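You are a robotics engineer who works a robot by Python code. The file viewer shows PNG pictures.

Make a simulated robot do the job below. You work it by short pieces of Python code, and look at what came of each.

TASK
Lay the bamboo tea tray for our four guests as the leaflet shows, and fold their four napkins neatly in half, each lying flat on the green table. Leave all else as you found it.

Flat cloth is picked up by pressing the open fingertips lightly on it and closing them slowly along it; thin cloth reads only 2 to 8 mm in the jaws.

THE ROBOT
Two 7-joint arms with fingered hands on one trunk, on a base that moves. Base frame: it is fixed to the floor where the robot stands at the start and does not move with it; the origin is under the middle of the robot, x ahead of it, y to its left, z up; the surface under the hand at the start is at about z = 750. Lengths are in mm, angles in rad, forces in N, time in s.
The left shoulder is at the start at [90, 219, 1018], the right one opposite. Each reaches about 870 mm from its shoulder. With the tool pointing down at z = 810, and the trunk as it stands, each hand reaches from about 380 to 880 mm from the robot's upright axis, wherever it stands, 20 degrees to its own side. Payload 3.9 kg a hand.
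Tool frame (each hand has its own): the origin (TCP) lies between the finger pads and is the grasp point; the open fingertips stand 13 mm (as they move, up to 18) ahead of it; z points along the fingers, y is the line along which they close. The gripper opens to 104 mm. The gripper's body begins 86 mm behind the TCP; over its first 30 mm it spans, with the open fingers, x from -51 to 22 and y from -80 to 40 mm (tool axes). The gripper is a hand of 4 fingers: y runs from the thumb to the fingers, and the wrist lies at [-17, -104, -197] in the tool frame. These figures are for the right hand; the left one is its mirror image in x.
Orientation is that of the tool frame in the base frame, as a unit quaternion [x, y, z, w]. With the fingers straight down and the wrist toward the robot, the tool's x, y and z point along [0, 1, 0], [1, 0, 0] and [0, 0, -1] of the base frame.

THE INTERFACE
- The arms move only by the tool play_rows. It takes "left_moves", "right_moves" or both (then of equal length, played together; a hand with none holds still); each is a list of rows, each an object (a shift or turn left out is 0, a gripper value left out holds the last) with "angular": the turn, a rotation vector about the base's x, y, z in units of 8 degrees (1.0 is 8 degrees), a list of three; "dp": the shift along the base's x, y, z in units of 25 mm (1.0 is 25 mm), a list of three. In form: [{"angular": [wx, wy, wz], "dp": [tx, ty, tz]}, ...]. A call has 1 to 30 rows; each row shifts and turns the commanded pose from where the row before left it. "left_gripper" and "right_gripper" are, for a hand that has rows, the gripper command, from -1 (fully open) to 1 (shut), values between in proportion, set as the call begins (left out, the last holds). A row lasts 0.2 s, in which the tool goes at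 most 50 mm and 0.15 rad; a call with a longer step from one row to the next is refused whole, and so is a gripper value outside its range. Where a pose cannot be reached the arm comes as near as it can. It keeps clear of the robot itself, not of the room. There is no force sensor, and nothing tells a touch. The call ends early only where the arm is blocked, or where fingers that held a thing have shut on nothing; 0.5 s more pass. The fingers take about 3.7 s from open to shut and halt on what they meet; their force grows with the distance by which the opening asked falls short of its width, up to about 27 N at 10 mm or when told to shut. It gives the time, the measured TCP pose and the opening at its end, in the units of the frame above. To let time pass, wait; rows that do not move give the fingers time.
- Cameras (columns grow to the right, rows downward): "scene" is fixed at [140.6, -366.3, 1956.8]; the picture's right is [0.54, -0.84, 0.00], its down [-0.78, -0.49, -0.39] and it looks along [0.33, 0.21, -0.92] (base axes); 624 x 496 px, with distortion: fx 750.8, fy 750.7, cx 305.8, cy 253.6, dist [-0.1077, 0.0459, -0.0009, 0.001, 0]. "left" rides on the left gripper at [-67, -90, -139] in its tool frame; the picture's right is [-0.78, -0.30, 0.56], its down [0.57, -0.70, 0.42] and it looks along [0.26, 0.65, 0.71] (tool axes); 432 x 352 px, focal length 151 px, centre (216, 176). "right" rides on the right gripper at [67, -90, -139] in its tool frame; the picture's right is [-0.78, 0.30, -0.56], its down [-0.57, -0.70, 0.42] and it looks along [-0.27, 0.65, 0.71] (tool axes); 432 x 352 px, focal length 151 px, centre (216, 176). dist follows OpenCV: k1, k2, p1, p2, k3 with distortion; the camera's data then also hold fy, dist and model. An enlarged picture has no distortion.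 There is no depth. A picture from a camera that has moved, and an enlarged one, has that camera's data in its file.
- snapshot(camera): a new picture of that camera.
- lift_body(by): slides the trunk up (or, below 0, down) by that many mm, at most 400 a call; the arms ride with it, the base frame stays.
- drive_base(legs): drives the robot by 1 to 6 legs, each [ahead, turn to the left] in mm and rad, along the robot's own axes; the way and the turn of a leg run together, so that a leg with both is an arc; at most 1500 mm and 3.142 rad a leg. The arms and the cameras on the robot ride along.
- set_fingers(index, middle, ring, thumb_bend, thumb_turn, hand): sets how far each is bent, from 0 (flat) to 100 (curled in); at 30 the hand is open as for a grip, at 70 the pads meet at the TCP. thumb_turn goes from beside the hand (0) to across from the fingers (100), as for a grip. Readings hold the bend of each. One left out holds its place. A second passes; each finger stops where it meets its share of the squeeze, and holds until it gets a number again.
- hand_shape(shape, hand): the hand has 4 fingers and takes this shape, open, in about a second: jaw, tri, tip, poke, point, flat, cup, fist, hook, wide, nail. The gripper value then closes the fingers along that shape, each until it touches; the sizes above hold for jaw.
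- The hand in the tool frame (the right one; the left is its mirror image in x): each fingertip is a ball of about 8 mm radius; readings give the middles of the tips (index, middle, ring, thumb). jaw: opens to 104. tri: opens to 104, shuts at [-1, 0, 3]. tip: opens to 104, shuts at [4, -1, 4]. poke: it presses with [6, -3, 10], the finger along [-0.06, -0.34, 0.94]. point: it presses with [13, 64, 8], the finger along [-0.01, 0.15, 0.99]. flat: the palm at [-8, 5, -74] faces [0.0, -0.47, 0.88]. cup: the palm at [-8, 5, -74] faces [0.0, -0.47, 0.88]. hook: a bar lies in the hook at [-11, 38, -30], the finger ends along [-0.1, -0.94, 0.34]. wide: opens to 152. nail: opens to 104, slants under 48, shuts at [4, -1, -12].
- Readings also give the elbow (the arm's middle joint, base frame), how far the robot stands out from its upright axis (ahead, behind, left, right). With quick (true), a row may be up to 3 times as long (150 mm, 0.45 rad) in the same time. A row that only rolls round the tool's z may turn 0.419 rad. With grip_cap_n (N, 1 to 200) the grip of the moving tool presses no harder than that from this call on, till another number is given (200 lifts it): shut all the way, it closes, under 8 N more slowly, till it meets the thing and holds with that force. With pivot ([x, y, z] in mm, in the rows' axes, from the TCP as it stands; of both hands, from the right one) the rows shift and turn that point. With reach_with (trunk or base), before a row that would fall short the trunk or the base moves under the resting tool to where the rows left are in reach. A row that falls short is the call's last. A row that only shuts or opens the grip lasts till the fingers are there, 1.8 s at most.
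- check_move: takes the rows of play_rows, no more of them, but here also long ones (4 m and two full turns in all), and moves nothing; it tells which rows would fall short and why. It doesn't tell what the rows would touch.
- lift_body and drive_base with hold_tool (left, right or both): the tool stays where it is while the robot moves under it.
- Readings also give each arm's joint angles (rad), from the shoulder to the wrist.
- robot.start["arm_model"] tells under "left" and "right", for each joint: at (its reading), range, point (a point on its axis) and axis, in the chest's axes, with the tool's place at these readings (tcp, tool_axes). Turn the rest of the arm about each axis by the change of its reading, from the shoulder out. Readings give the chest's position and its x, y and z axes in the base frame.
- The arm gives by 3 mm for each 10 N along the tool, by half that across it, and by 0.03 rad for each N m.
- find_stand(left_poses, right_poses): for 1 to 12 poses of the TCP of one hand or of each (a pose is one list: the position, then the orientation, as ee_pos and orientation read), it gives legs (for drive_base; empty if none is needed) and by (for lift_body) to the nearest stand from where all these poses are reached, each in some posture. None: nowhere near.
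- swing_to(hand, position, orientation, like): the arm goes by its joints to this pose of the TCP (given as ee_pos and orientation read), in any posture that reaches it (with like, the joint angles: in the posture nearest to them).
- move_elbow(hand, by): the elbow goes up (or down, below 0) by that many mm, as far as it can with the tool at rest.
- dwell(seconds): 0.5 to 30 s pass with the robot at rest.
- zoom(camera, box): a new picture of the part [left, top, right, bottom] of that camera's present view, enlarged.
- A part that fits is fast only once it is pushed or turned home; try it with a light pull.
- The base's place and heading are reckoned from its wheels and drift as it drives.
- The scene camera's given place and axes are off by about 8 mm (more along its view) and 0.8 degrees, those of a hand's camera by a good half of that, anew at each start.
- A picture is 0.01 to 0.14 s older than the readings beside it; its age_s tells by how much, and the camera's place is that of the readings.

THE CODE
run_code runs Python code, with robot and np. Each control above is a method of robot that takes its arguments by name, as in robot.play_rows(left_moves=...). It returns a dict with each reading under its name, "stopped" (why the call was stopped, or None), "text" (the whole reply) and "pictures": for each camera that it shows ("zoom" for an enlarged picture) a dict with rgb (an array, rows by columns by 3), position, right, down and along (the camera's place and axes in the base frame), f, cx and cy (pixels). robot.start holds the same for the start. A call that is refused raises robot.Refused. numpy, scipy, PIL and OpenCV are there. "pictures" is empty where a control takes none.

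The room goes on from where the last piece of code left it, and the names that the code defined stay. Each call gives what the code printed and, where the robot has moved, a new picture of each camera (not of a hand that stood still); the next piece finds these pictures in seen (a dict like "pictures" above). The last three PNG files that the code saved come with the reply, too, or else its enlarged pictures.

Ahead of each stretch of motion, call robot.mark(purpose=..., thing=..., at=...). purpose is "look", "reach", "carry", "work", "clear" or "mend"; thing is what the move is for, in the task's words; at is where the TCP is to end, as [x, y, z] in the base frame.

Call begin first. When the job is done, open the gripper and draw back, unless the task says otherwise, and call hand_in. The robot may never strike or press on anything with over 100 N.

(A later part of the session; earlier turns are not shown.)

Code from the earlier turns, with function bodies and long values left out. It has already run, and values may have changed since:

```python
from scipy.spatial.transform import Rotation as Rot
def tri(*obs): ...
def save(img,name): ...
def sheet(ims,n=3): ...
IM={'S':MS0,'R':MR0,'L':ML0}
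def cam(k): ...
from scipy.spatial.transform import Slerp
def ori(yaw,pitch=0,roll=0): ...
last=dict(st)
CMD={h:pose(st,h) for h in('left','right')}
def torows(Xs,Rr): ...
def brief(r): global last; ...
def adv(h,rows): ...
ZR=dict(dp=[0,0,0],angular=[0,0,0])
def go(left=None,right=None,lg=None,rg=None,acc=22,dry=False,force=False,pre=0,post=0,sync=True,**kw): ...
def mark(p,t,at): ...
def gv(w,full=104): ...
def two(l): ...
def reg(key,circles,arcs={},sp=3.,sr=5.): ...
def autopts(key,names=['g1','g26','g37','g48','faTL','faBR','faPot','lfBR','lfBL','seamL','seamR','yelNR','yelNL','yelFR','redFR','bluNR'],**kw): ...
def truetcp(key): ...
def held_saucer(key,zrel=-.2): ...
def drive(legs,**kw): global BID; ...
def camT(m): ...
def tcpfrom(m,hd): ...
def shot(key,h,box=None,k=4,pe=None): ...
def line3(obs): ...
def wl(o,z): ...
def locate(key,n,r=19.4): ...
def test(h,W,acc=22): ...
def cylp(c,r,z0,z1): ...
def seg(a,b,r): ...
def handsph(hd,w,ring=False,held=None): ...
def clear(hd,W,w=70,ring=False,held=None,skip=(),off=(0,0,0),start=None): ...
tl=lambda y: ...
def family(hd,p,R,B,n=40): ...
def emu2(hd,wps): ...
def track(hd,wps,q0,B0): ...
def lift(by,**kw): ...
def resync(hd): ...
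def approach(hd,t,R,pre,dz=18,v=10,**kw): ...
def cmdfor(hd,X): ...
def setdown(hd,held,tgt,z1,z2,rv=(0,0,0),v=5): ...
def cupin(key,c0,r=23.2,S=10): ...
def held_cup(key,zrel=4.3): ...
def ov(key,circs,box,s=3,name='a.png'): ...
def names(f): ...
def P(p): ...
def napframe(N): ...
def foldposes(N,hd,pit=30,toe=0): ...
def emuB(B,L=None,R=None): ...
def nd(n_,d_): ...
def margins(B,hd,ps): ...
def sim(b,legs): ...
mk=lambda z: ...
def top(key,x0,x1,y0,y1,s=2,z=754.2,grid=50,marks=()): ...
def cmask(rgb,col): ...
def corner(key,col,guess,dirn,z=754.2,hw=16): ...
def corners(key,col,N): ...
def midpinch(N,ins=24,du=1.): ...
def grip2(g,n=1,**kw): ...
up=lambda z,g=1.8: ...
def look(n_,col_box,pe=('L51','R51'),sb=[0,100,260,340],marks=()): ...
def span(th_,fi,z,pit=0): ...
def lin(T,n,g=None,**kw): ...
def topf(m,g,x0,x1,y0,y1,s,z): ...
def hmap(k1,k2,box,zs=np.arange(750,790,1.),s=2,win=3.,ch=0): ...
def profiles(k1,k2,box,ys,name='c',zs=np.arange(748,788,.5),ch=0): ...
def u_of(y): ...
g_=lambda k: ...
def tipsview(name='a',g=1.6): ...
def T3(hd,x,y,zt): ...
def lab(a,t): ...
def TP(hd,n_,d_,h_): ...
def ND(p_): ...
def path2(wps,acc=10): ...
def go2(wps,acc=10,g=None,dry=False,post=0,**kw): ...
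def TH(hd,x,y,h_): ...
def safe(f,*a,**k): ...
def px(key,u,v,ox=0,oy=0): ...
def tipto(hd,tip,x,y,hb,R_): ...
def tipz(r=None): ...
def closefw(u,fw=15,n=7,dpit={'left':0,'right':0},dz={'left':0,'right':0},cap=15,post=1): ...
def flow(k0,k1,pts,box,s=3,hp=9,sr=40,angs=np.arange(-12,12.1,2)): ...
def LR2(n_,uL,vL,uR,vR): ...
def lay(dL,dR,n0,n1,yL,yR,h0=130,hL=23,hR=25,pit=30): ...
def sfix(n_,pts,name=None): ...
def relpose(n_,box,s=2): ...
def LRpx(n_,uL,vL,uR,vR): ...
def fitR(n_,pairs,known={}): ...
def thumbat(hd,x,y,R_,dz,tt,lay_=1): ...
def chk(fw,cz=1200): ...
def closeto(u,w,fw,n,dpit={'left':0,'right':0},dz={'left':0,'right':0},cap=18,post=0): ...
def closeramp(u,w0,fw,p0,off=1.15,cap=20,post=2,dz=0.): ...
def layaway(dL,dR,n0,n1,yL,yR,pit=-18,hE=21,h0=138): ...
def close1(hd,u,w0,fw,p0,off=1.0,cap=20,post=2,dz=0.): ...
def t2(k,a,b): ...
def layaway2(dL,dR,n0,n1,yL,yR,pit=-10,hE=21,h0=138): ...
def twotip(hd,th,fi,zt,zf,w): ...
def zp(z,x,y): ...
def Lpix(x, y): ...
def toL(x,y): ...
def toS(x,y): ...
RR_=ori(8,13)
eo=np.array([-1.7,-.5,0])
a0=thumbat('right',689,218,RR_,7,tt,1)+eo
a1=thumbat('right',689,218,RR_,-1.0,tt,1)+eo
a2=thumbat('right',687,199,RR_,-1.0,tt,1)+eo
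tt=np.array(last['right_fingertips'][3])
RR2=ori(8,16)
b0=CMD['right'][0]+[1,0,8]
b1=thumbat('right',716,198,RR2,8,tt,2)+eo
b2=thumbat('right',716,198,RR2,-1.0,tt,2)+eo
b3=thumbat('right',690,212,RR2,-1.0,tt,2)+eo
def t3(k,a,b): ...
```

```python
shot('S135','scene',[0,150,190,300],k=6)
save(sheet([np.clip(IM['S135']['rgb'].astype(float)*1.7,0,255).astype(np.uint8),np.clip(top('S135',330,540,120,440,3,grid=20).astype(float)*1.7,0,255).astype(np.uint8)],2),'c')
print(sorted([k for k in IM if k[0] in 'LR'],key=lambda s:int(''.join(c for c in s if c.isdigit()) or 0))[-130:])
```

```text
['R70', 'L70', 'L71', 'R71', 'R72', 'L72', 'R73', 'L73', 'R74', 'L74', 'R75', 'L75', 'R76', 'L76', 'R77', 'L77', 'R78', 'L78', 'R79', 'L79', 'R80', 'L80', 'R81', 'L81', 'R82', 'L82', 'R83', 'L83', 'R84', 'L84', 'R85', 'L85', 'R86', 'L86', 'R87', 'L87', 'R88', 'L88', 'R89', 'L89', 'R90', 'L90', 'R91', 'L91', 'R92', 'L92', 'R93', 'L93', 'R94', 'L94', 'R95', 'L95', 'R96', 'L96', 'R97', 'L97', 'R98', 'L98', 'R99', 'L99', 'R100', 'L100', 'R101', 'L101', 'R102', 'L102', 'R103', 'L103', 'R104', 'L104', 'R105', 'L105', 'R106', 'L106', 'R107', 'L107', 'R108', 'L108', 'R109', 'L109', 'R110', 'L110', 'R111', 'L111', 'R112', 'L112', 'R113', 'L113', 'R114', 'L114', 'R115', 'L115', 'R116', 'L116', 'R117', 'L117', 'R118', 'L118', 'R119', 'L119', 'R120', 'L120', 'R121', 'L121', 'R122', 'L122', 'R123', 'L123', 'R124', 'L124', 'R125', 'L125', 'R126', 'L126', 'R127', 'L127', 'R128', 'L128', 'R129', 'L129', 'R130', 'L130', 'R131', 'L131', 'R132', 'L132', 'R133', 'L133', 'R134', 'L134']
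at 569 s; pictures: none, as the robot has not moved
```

View /workdir/runs/start0/c.png

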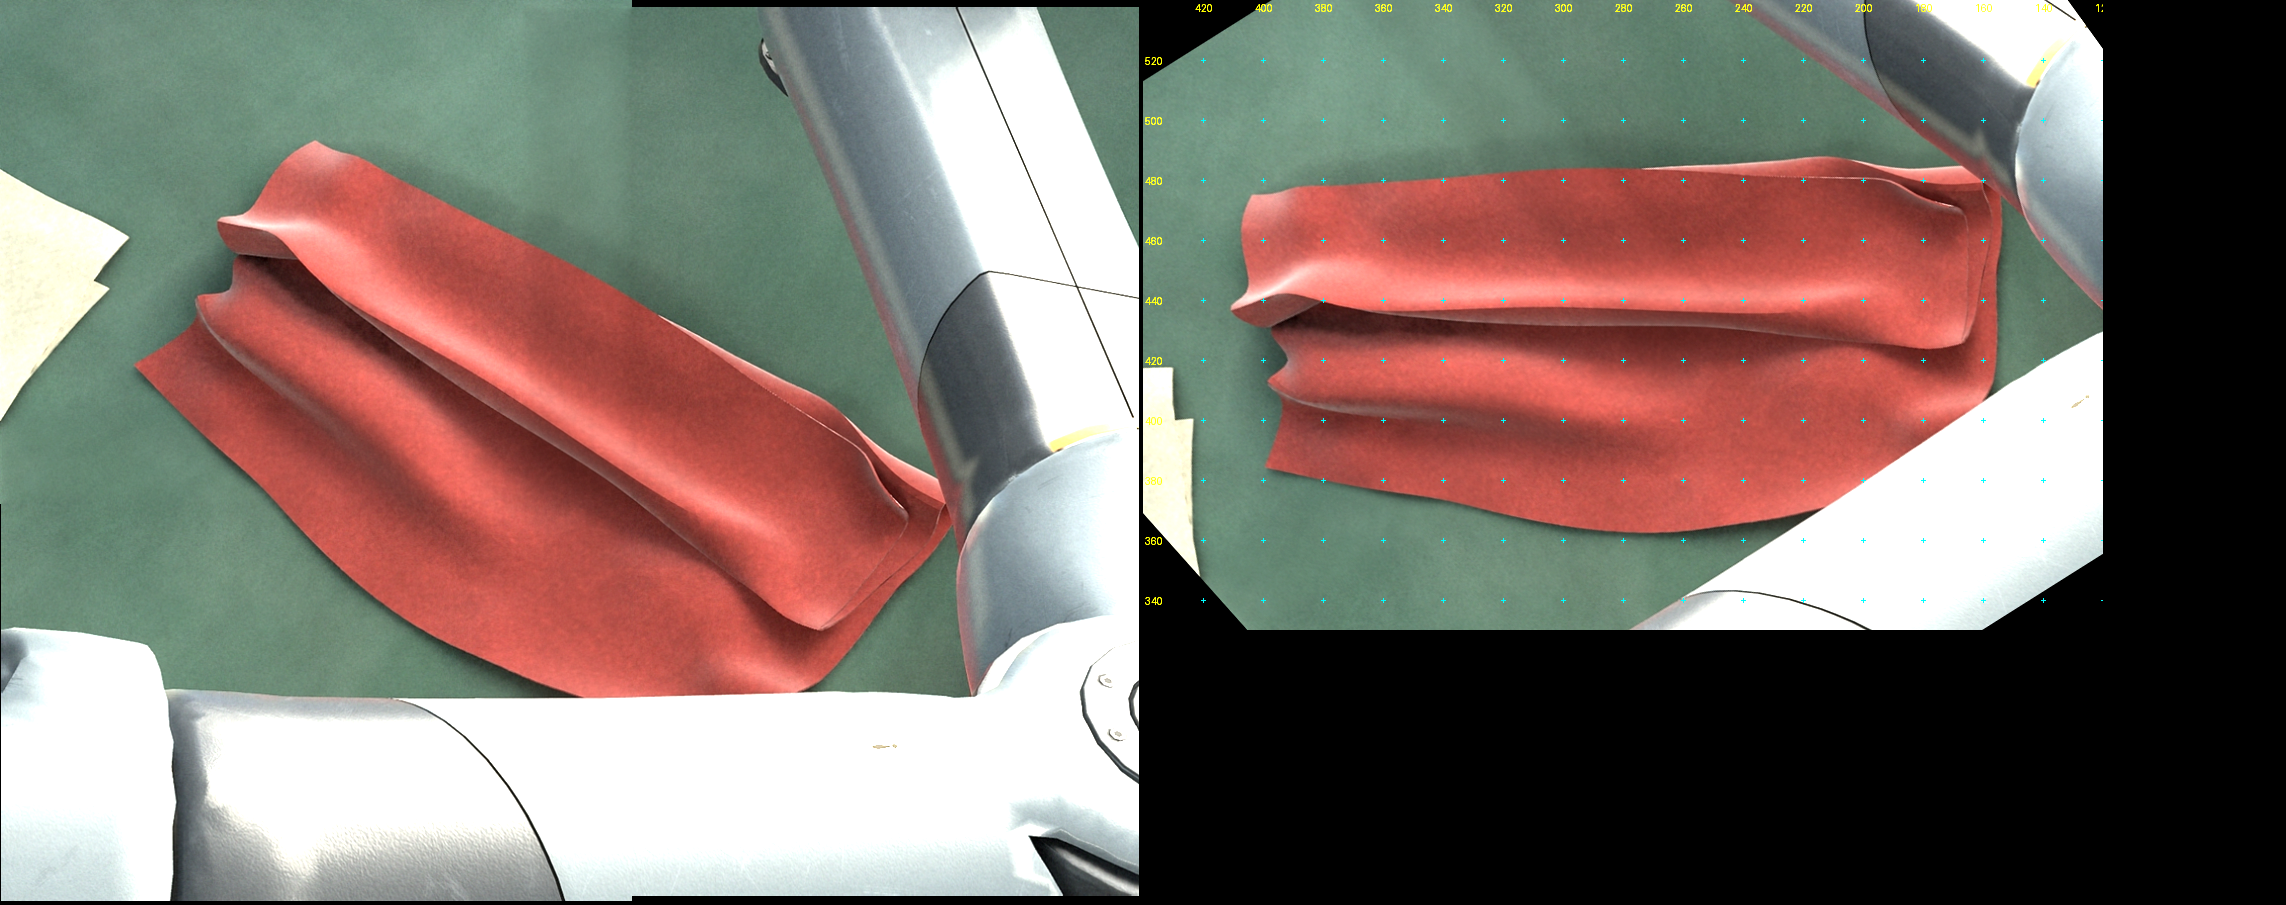

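```python
def chk(hd,p_,R_):
    p0,R0=CMD[hd];a=np.linspace(0,1,13)
    rows=torows(p0+a[:,None]*(p_-p0),Slerp([0,1],Rot.concatenate([R0,R_]))(a))
    return rows
for xt in(440,410,380,360):
    for pit in(0,10):
        L_=chk('left',TH('left',xt,380,14),ori(2,pit));R_=chk('right',TH('right',xt,182,14),ori(2,pit))
        c=robot.check_move(left_moves=L_,right_moves=R_);print(xt,pit,c['text'].split('\n')[0][:230])
print(last['stands out'],last['trunk travel left (down, up)'],last['left_joint angles'])
```

```text
440 0 every row is in reach
440 10 every row is in reach
410 0 every row is in reach
410 10 every row is in reach
380 0 every row is in reach
380 10 every row is in reach
360 0 every row is in reach
360 10 every row is in reach
[740.0, 240.0, 360.0, 490.0] [-654.0, 286.0] [1.456, 0.571, -2.028, 1.496, 0.438, -0.817, 2.032]
at 569 s; pictures: scene
```

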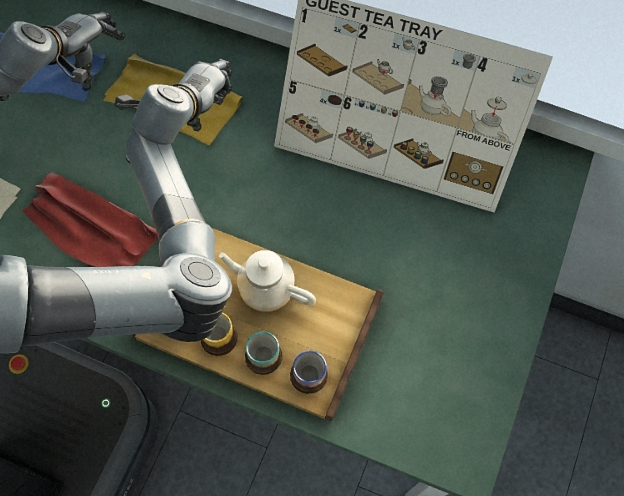

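```python
hL,RhL=twotip('left',(391,385),(462,381),790,793,55);hR,RhR=twotip('right',(389,178),(460,184),790,793,55)
pL0,pR0=CMD['left'][0],CMD['right'][0]
WL=[(pL0*.8+hL*.2+[0,0,12],ori(6,8),30,20),(hL+[25,3,10],RhL,34,12),(hL,RhL,14,0)]
WR=[(pR0*.8+hR*.2+[0,0,12],ori(7,10),30,20),(hR+[25,3,10],RhR,34,12),(hR,RhR,14,0)]
mark('reach','red napkin',hR.tolist())
safe(lambda:go(left=WL,right=WR,lg=gv(55),rg=gv(55)))
tipz()
look(136,(330,560,120,440),pe=('L92','R92'),sb=[0,130,230,320])
save(sheet([top(k,620,860,160,470,2.4,z=755.2,grid=20) for k in('L136','R136')],2),'c')
```

```text
12 rows
t=571.7 stopped=None
 left [435.9 388.2 794.6] yaw -2.8 err [-0.2  1.6  0.6] rot [ 0. -2.  7.] gap 55.1 bend [ 49.  49.  95.  48. 100.] elbow [ 352.  699. 1177.] q [1.38, 0.7, -2.17, 2.23, 0.1, -1.25, 2.22]
 right [434.6 185.  794.8] yaw 4.9 err [1.2 0.1 0.3] rot [-1. -2.  1.] gap 54.6 bend [ 49.  49.  95.  49. 100.] elbow [ 210. -153. 1088.] q [-0.04, 1.26, -1.09, 2.42, -0.32, -1.15, 1.63] 
 base [47.4, 318.1, 0.172] chest [53.8, 318.6, 1200.3]
left tips(index,middle,thumb) true [[461.4, 372.4, 795.1], [462.2, 393.6, 794.6], [390.1, 385.9, 791.6]]
right tips(index,middle,thumb) true [[460.3, 193.9, 793.5], [461.9, 172.9, 793.6], [389.6, 178.3, 789.9]]
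at 572 s; pictures: scene, right, left, a.png, b.png, c.png
```

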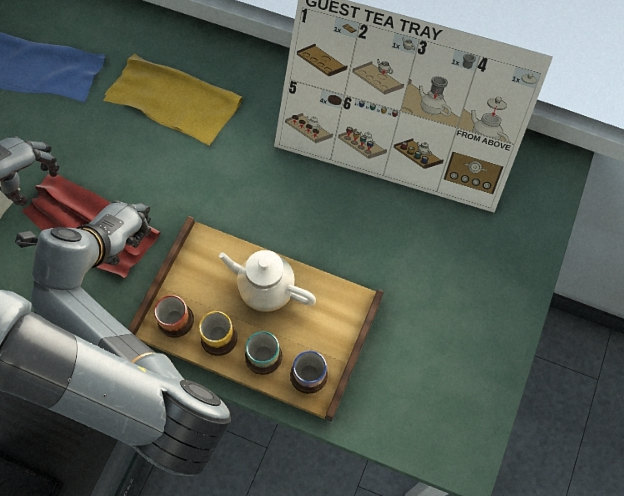

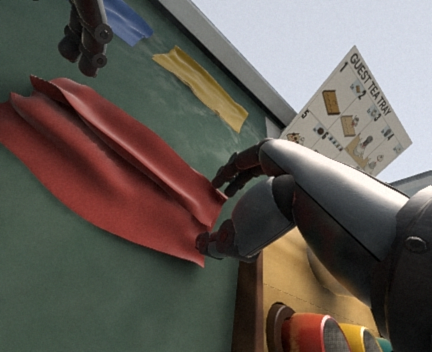

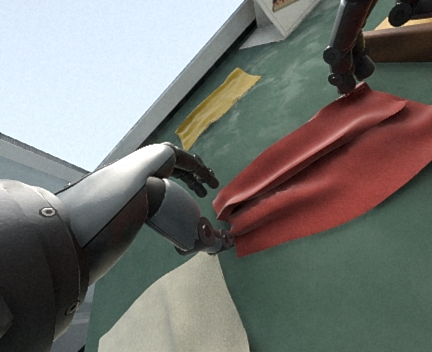

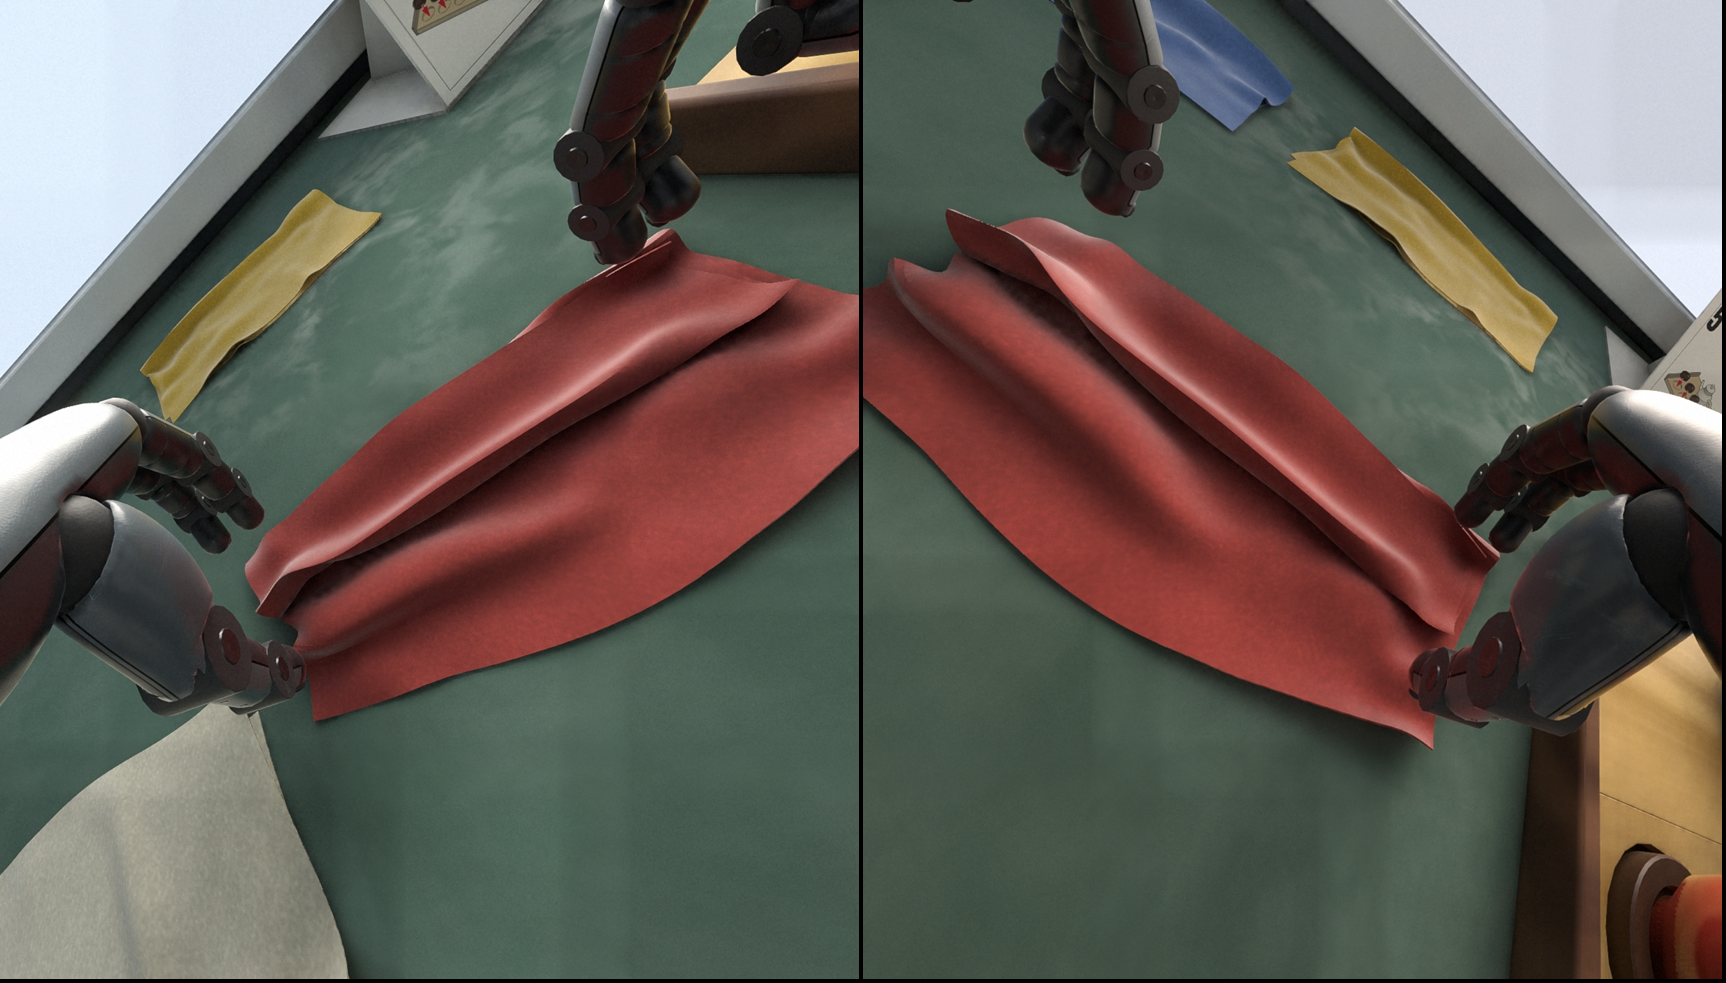

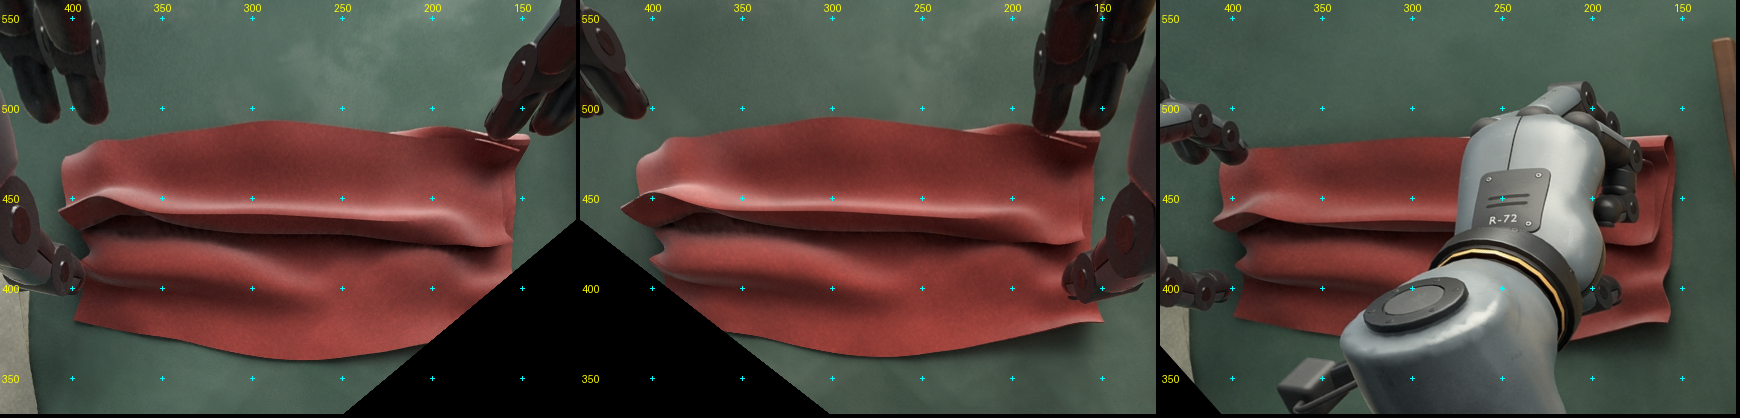

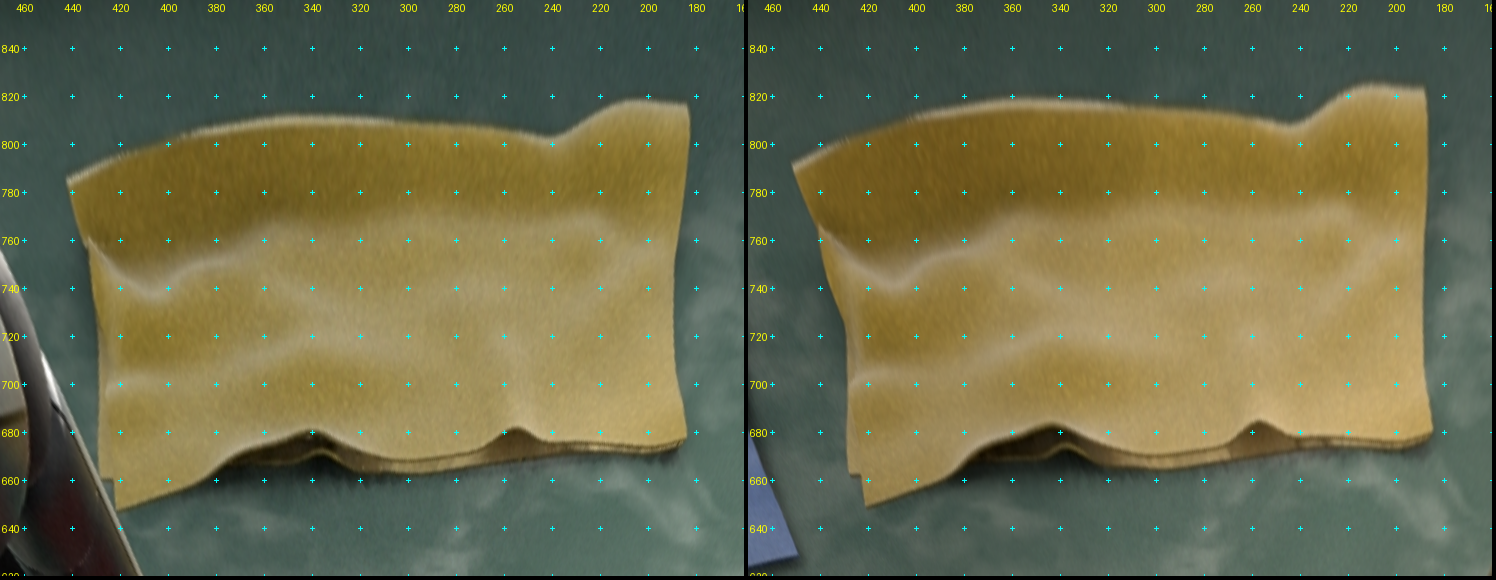

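```python
profiles('L136','R136',(360,510,165,400),[385,370,340,300,260,230,200,185],'c',zs=np.arange(748,790,.5),ch=0)
print('ear',t3(136,(257,611),(947,210)),'BL',t3(136,(314,720),(863,290)))
print('hemR',t3(136,(797,279),(1452,636)),'foldR',t3(136,(667,229),(1499,556)),'flap corner R',t3(136,(668,241),(1487,562)))
zs=[P(robot.zoom(camera='left',box=[315,65,425,155])),P(robot.zoom(camera='right',box=[0,55,110,145]))]
save(sheet([up(q,1.8) for q in zs],2),'a')
```

```text
ear (array([431.5, 398.2, 772.3]), [0.0, 0.0]) BL (array([395.7, 401.9, 744.6]), [9.5, 9.5])
hemR (array([420.1, 165.7, 765.8]), [0.0, 0.0]) foldR (array([472.4, 159.1, 767.8]), [0.3, 0.3]) flap corner R (array([467.5, 162.7, 765.3]), [0.7, 0.7])
at 572 s; pictures: c.png, a.png
```

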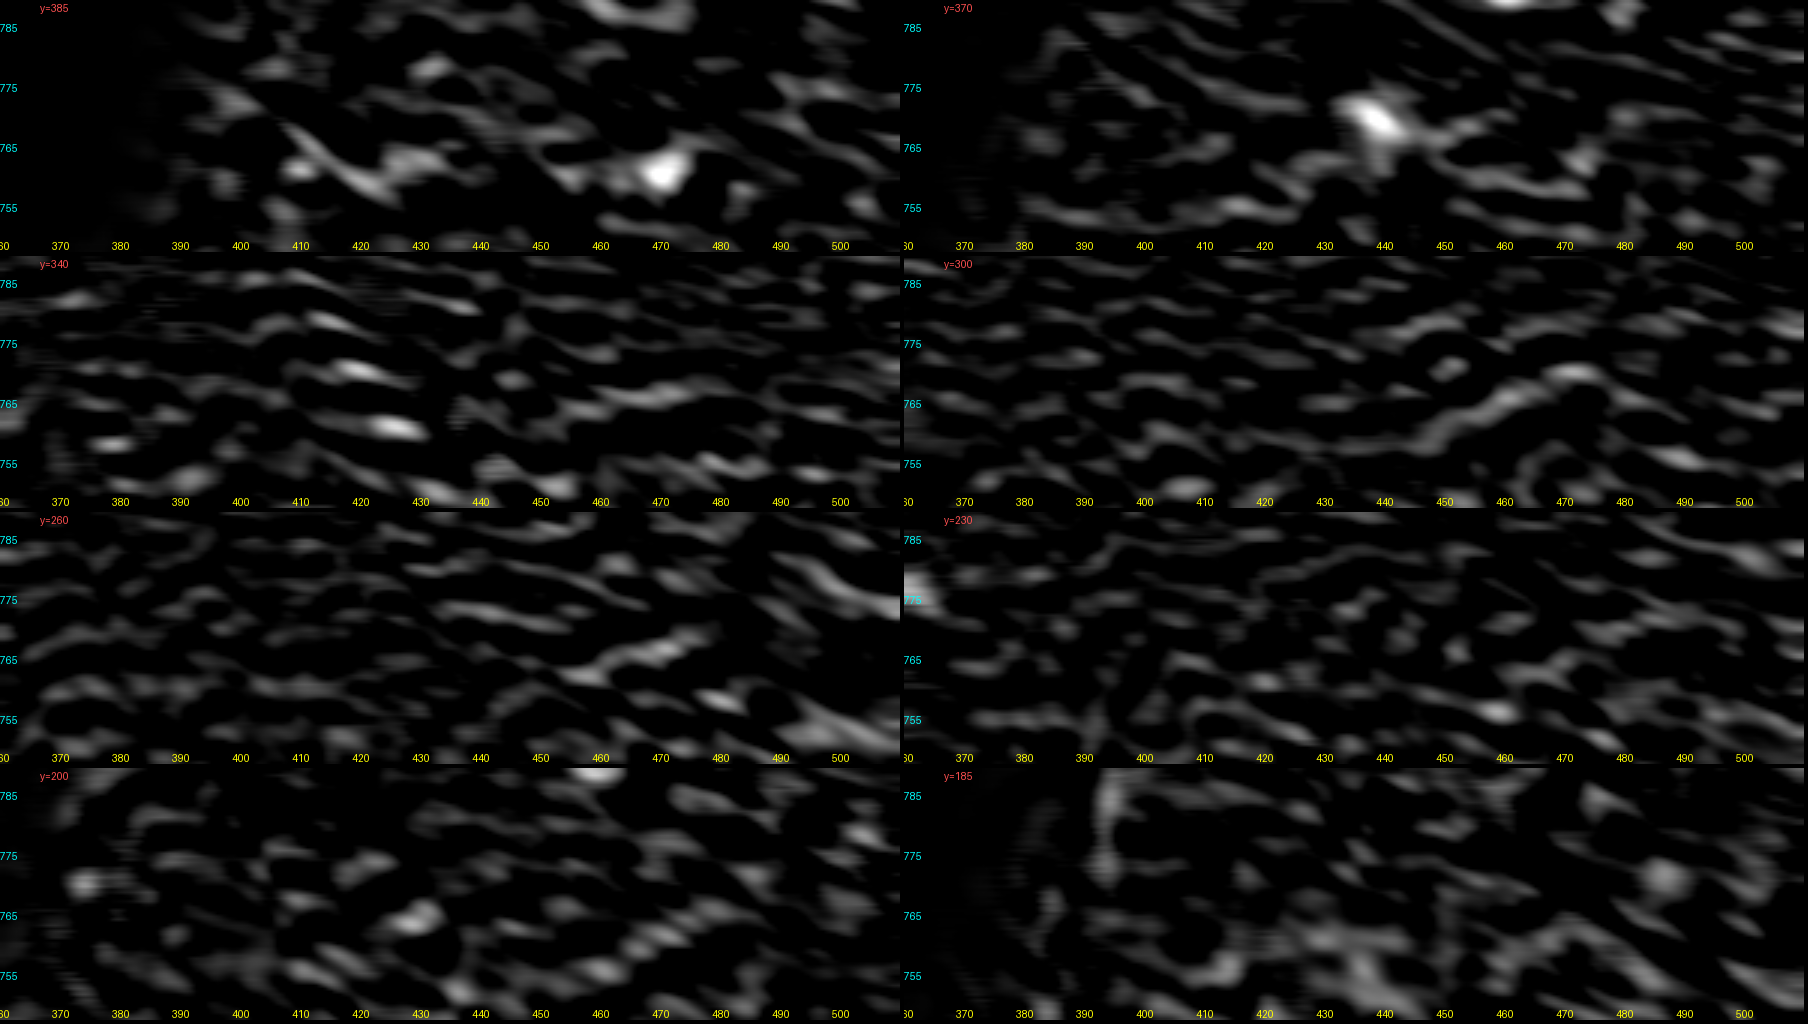

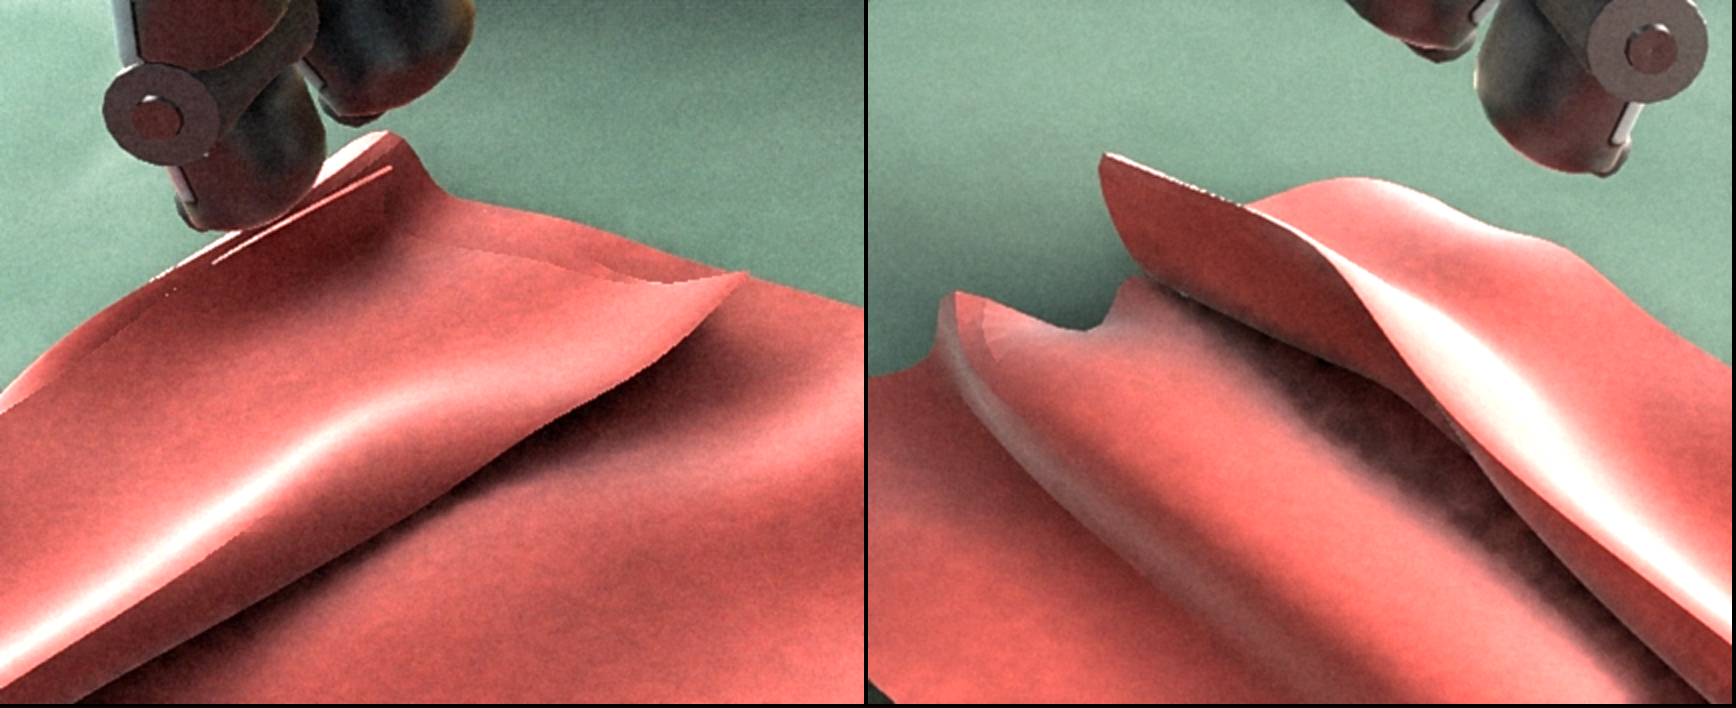

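```python
oL=np.array([0,-1.5,0]);oR=np.array([-1.,0,0])
pL,RL=twotip('left',(390.5,385),(461,380),760.5,762.2,55);pR,RR_=twotip('right',(388.5,177),(459,183),762.3,764.0,55)
pL=pL+oL;pR=pR+oR
mark('work','red napkin',pR.tolist())
safe(lambda:go(left=[(pL+[0,0,6],RL,12,3),(pL,RL,3,0)],right=[(pR+[0,0,6],RR_,12,3),(pR,RR_,3,0)]))
tipz();tipsview('c')
```

```text
5 rows
t=572.9 stopped=None
 left [436.2 385.7 765. ] yaw -4.0 err [0.5 1.1 1.2] rot [-0. -3.  1.] gap 55.7 bend [ 49.  49.  95.  48. 100.] elbow [ 353.  691. 1161.] q [1.34, 0.65, -2.2, 2.14, 0.07, -1.2, 2.23]
 right [433.7 183.8 767.3] yaw 5.2 err [ 1.7 -0.1  1.1] rot [-3. -3.  6.] gap 54.5 bend [ 49.  49.  95.  49. 100.] elbow [ 211. -148. 1078.] q [-0.03, 1.23, -1.13, 2.33, -0.34, -1.1, 1.64] 
 base [47.4, 318.1, 0.172] chest [53.8, 318.4, 1201.2]
left tips(index,middle,thumb) true [[461.4, 369.3, 764.9], [462.6, 390.4, 764.4], [390.1, 384.9, 761.8]]
right tips(index,middle,thumb) true [[459.3, 192.9, 765.4], [461.0, 171.9, 765.6], [388.6, 176.9, 763.0]]
at 573 s; pictures: scene, right, left, c.png
```

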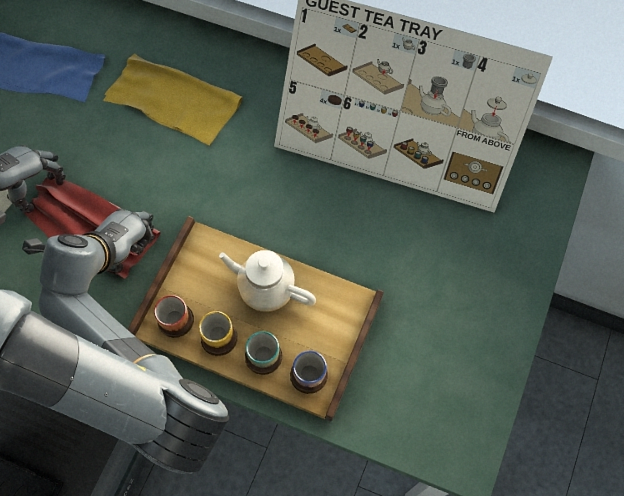

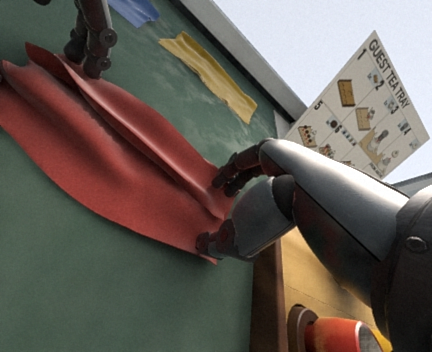

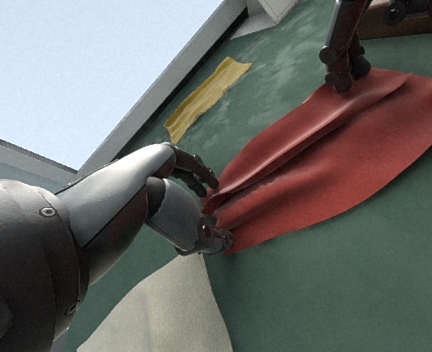

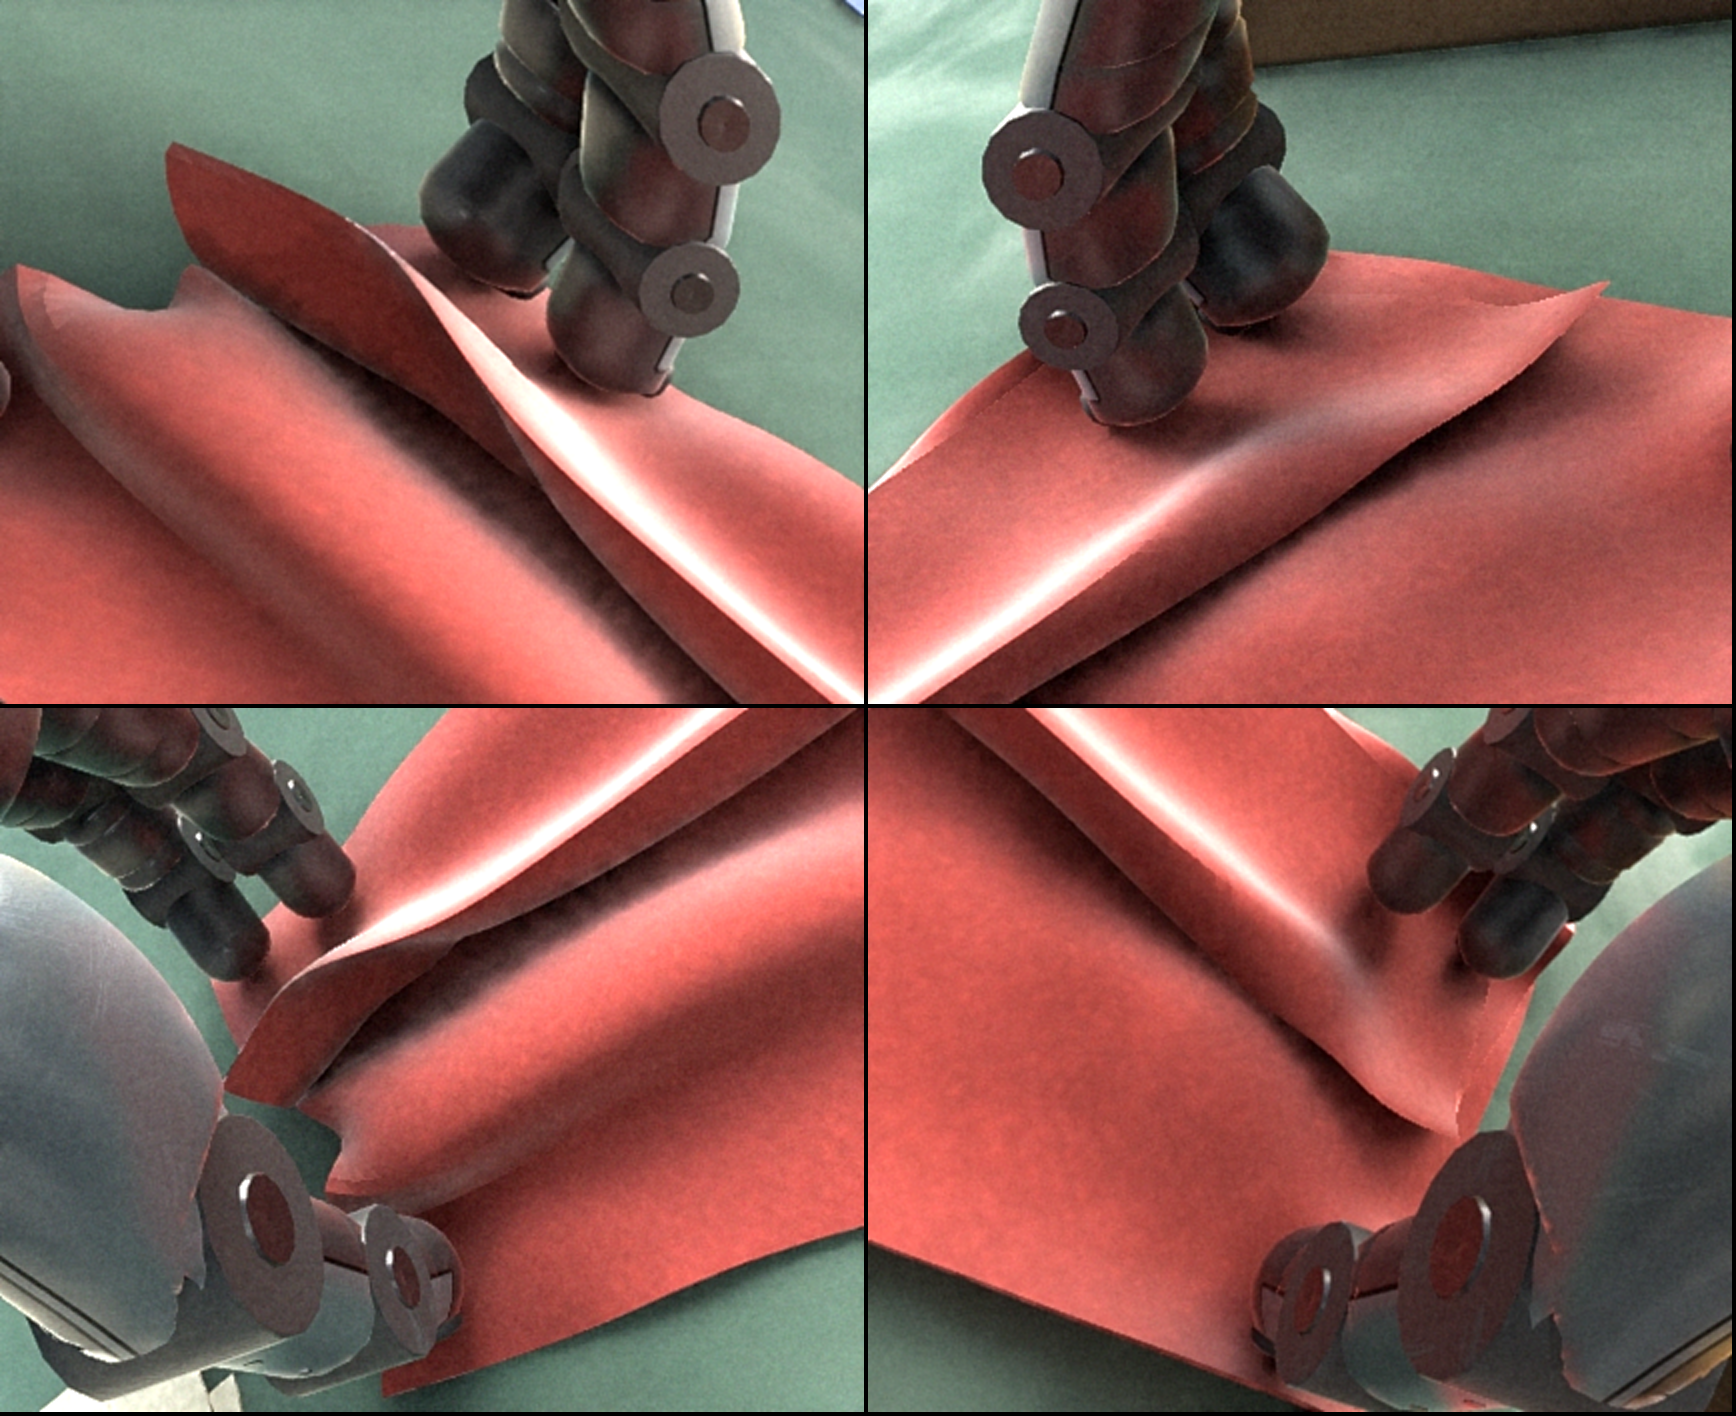

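```python
def spread(cfg,w0,n=None,post=1,pre=True):
    """cfg[hd]=(list of (opening, thumb xy, finger xy, zt, zf), offset); opens fully, tips following the keys"""
    rate=5.6;N=int(np.ceil((104-w0)/rate));a={};rows={}
    for hd,(keys,off) in cfg.items():
        K=np.array([[k[0],*k[1],*k[2],k[3],k[4]] for k in keys],float);X=[CMD[hd][0]];RR=[CMD[hd][1]]
        for i in range(1,N+1):
            w=min(w0+rate*i,104);q=[np.interp(w,K[:,0],K[:,j]) for j in range(1,7)]
            p_,R_=twotip(hd,q[0:2],q[2:4],q[4],q[5],w);X.append(p_+off);RR.append(R_)
        rows[hd]=torows(np.array(X),Rot.concatenate(RR))+[ZR]*post;a[hd+'_moves']=rows[hd];a[hd+'_gripper']=-1.
    r=robot.play_rows(**a)
    for hd in rows: CMD[hd]=adv(hd,rows[hd])
    brief(r);tipz(r)
    if r['stopped']:
        print(r['text'])
        for hd in rows: resync(hd)
pL,RL=twotip('left',(390.5,385),(461,380),760.2,760.9,55);pR,RR_=twotip('right',(388.5,177),(459,183),762.1,762.7,55)
safe(lin,{'left':(pL+oL,RL),'right':(pR+oR,RR_)},1);tipz()
spread({'left':([(55,(390.5,385),(461,380),760.2,760.9),(90,(355,385),(461,380),760.2,760.9),(104,(341,385),(461,380),765,760.9)],oL),
        'right':([(55,(388.5,177),(459,183),762.1,762.7),(86,(357.5,176),(459,183),762.1,762.7),(104,(339.5,175),(459,183),767,762.7)],oR)},55)
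look(137,(320,550,120,440),pe=('L92','R92'),sb=[0,130,230,320])
```

```text
t=573.5 stopped=None
 left [435.8 385.7 764.2] yaw -3.9 err [0.1 1.1 1.2] rot [-0.  3.  3.] gap 54.7 bend [ 49.  49.  95.  49. 100.] elbow [ 353.  691. 1162.] q [1.34, 0.66, -2.19, 2.14, 0.1, -1.19, 2.22]
 right [433.6 184.  766.6] yaw 5.4 err [1.5 0.1 1.2] rot [ 0. -4.  9.] gap 54.5 bend [ 49.  49.  95.  50. 100.] elbow [ 212. -148. 1079.] q [-0.02, 1.23, -1.12, 2.33, -0.31, -1.1, 1.63] 
 base [47.4, 318.1, 0.172] chest [53.4, 318.5, 1201.1]
left [[-10.4, 35.5, 3.5], [10.8, 35.2, 4.0], [30.1, -6.8, -53.6], [0.1, -36.0, 3.0]]
right [[9.8, 35.5, 4.0], [-11.2, 35.3, 3.9], [-30.1, -6.9, -53.9], [0.3, -36.4, 3.1]]
left tips(index,middle,thumb) true [[461.0, 369.3, 763.4], [462.1, 390.5, 762.9], [390.4, 384.6, 762.0]]
right tips(index,middle,thumb) true [[459.1, 193.2, 764.2], [460.9, 172.3, 764.3], [388.5, 177.0, 762.8]]
t=576.0 stopped=None
 left [411.1 386.3 764.5] yaw -2.4 err [0.2 1.7 0.3] rot [-2. -1. -1.] gap 102.2 bend [31. 30. 95. 31. 98.] elbow [ 352.  693. 1159.] q [1.33, 0.66, -2.19, 2.2, 0.13, -1.23, 2.23]
 right [409.4 183.3 767.4] yaw 3.8 err [1.7 0.4 0.8] rot [ 2. -5. -0.] gap 102.6 bend [31. 30. 95. 29. 98.] elbow [ 204. -150. 1079.] q [-0.07, 1.23, -1.13, 2.38, -0.31, -1.15, 1.64] 
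 base [47.4, 318.1, 0.172] chest [53.7, 318.5, 1200.7]
left tips(index,middle,thumb) true [[457.5, 367.7, 762.0], [462.0, 390.8, 761.5], [341.4, 385.2, 765.4]]
right tips(index,middle,thumb) true [[456.2, 195.4, 764.4], [461.9, 172.8, 763.4], [341.9, 175.1, 767.6]]
at 576 s; pictures: scene, right, left, a.png, b.png
```

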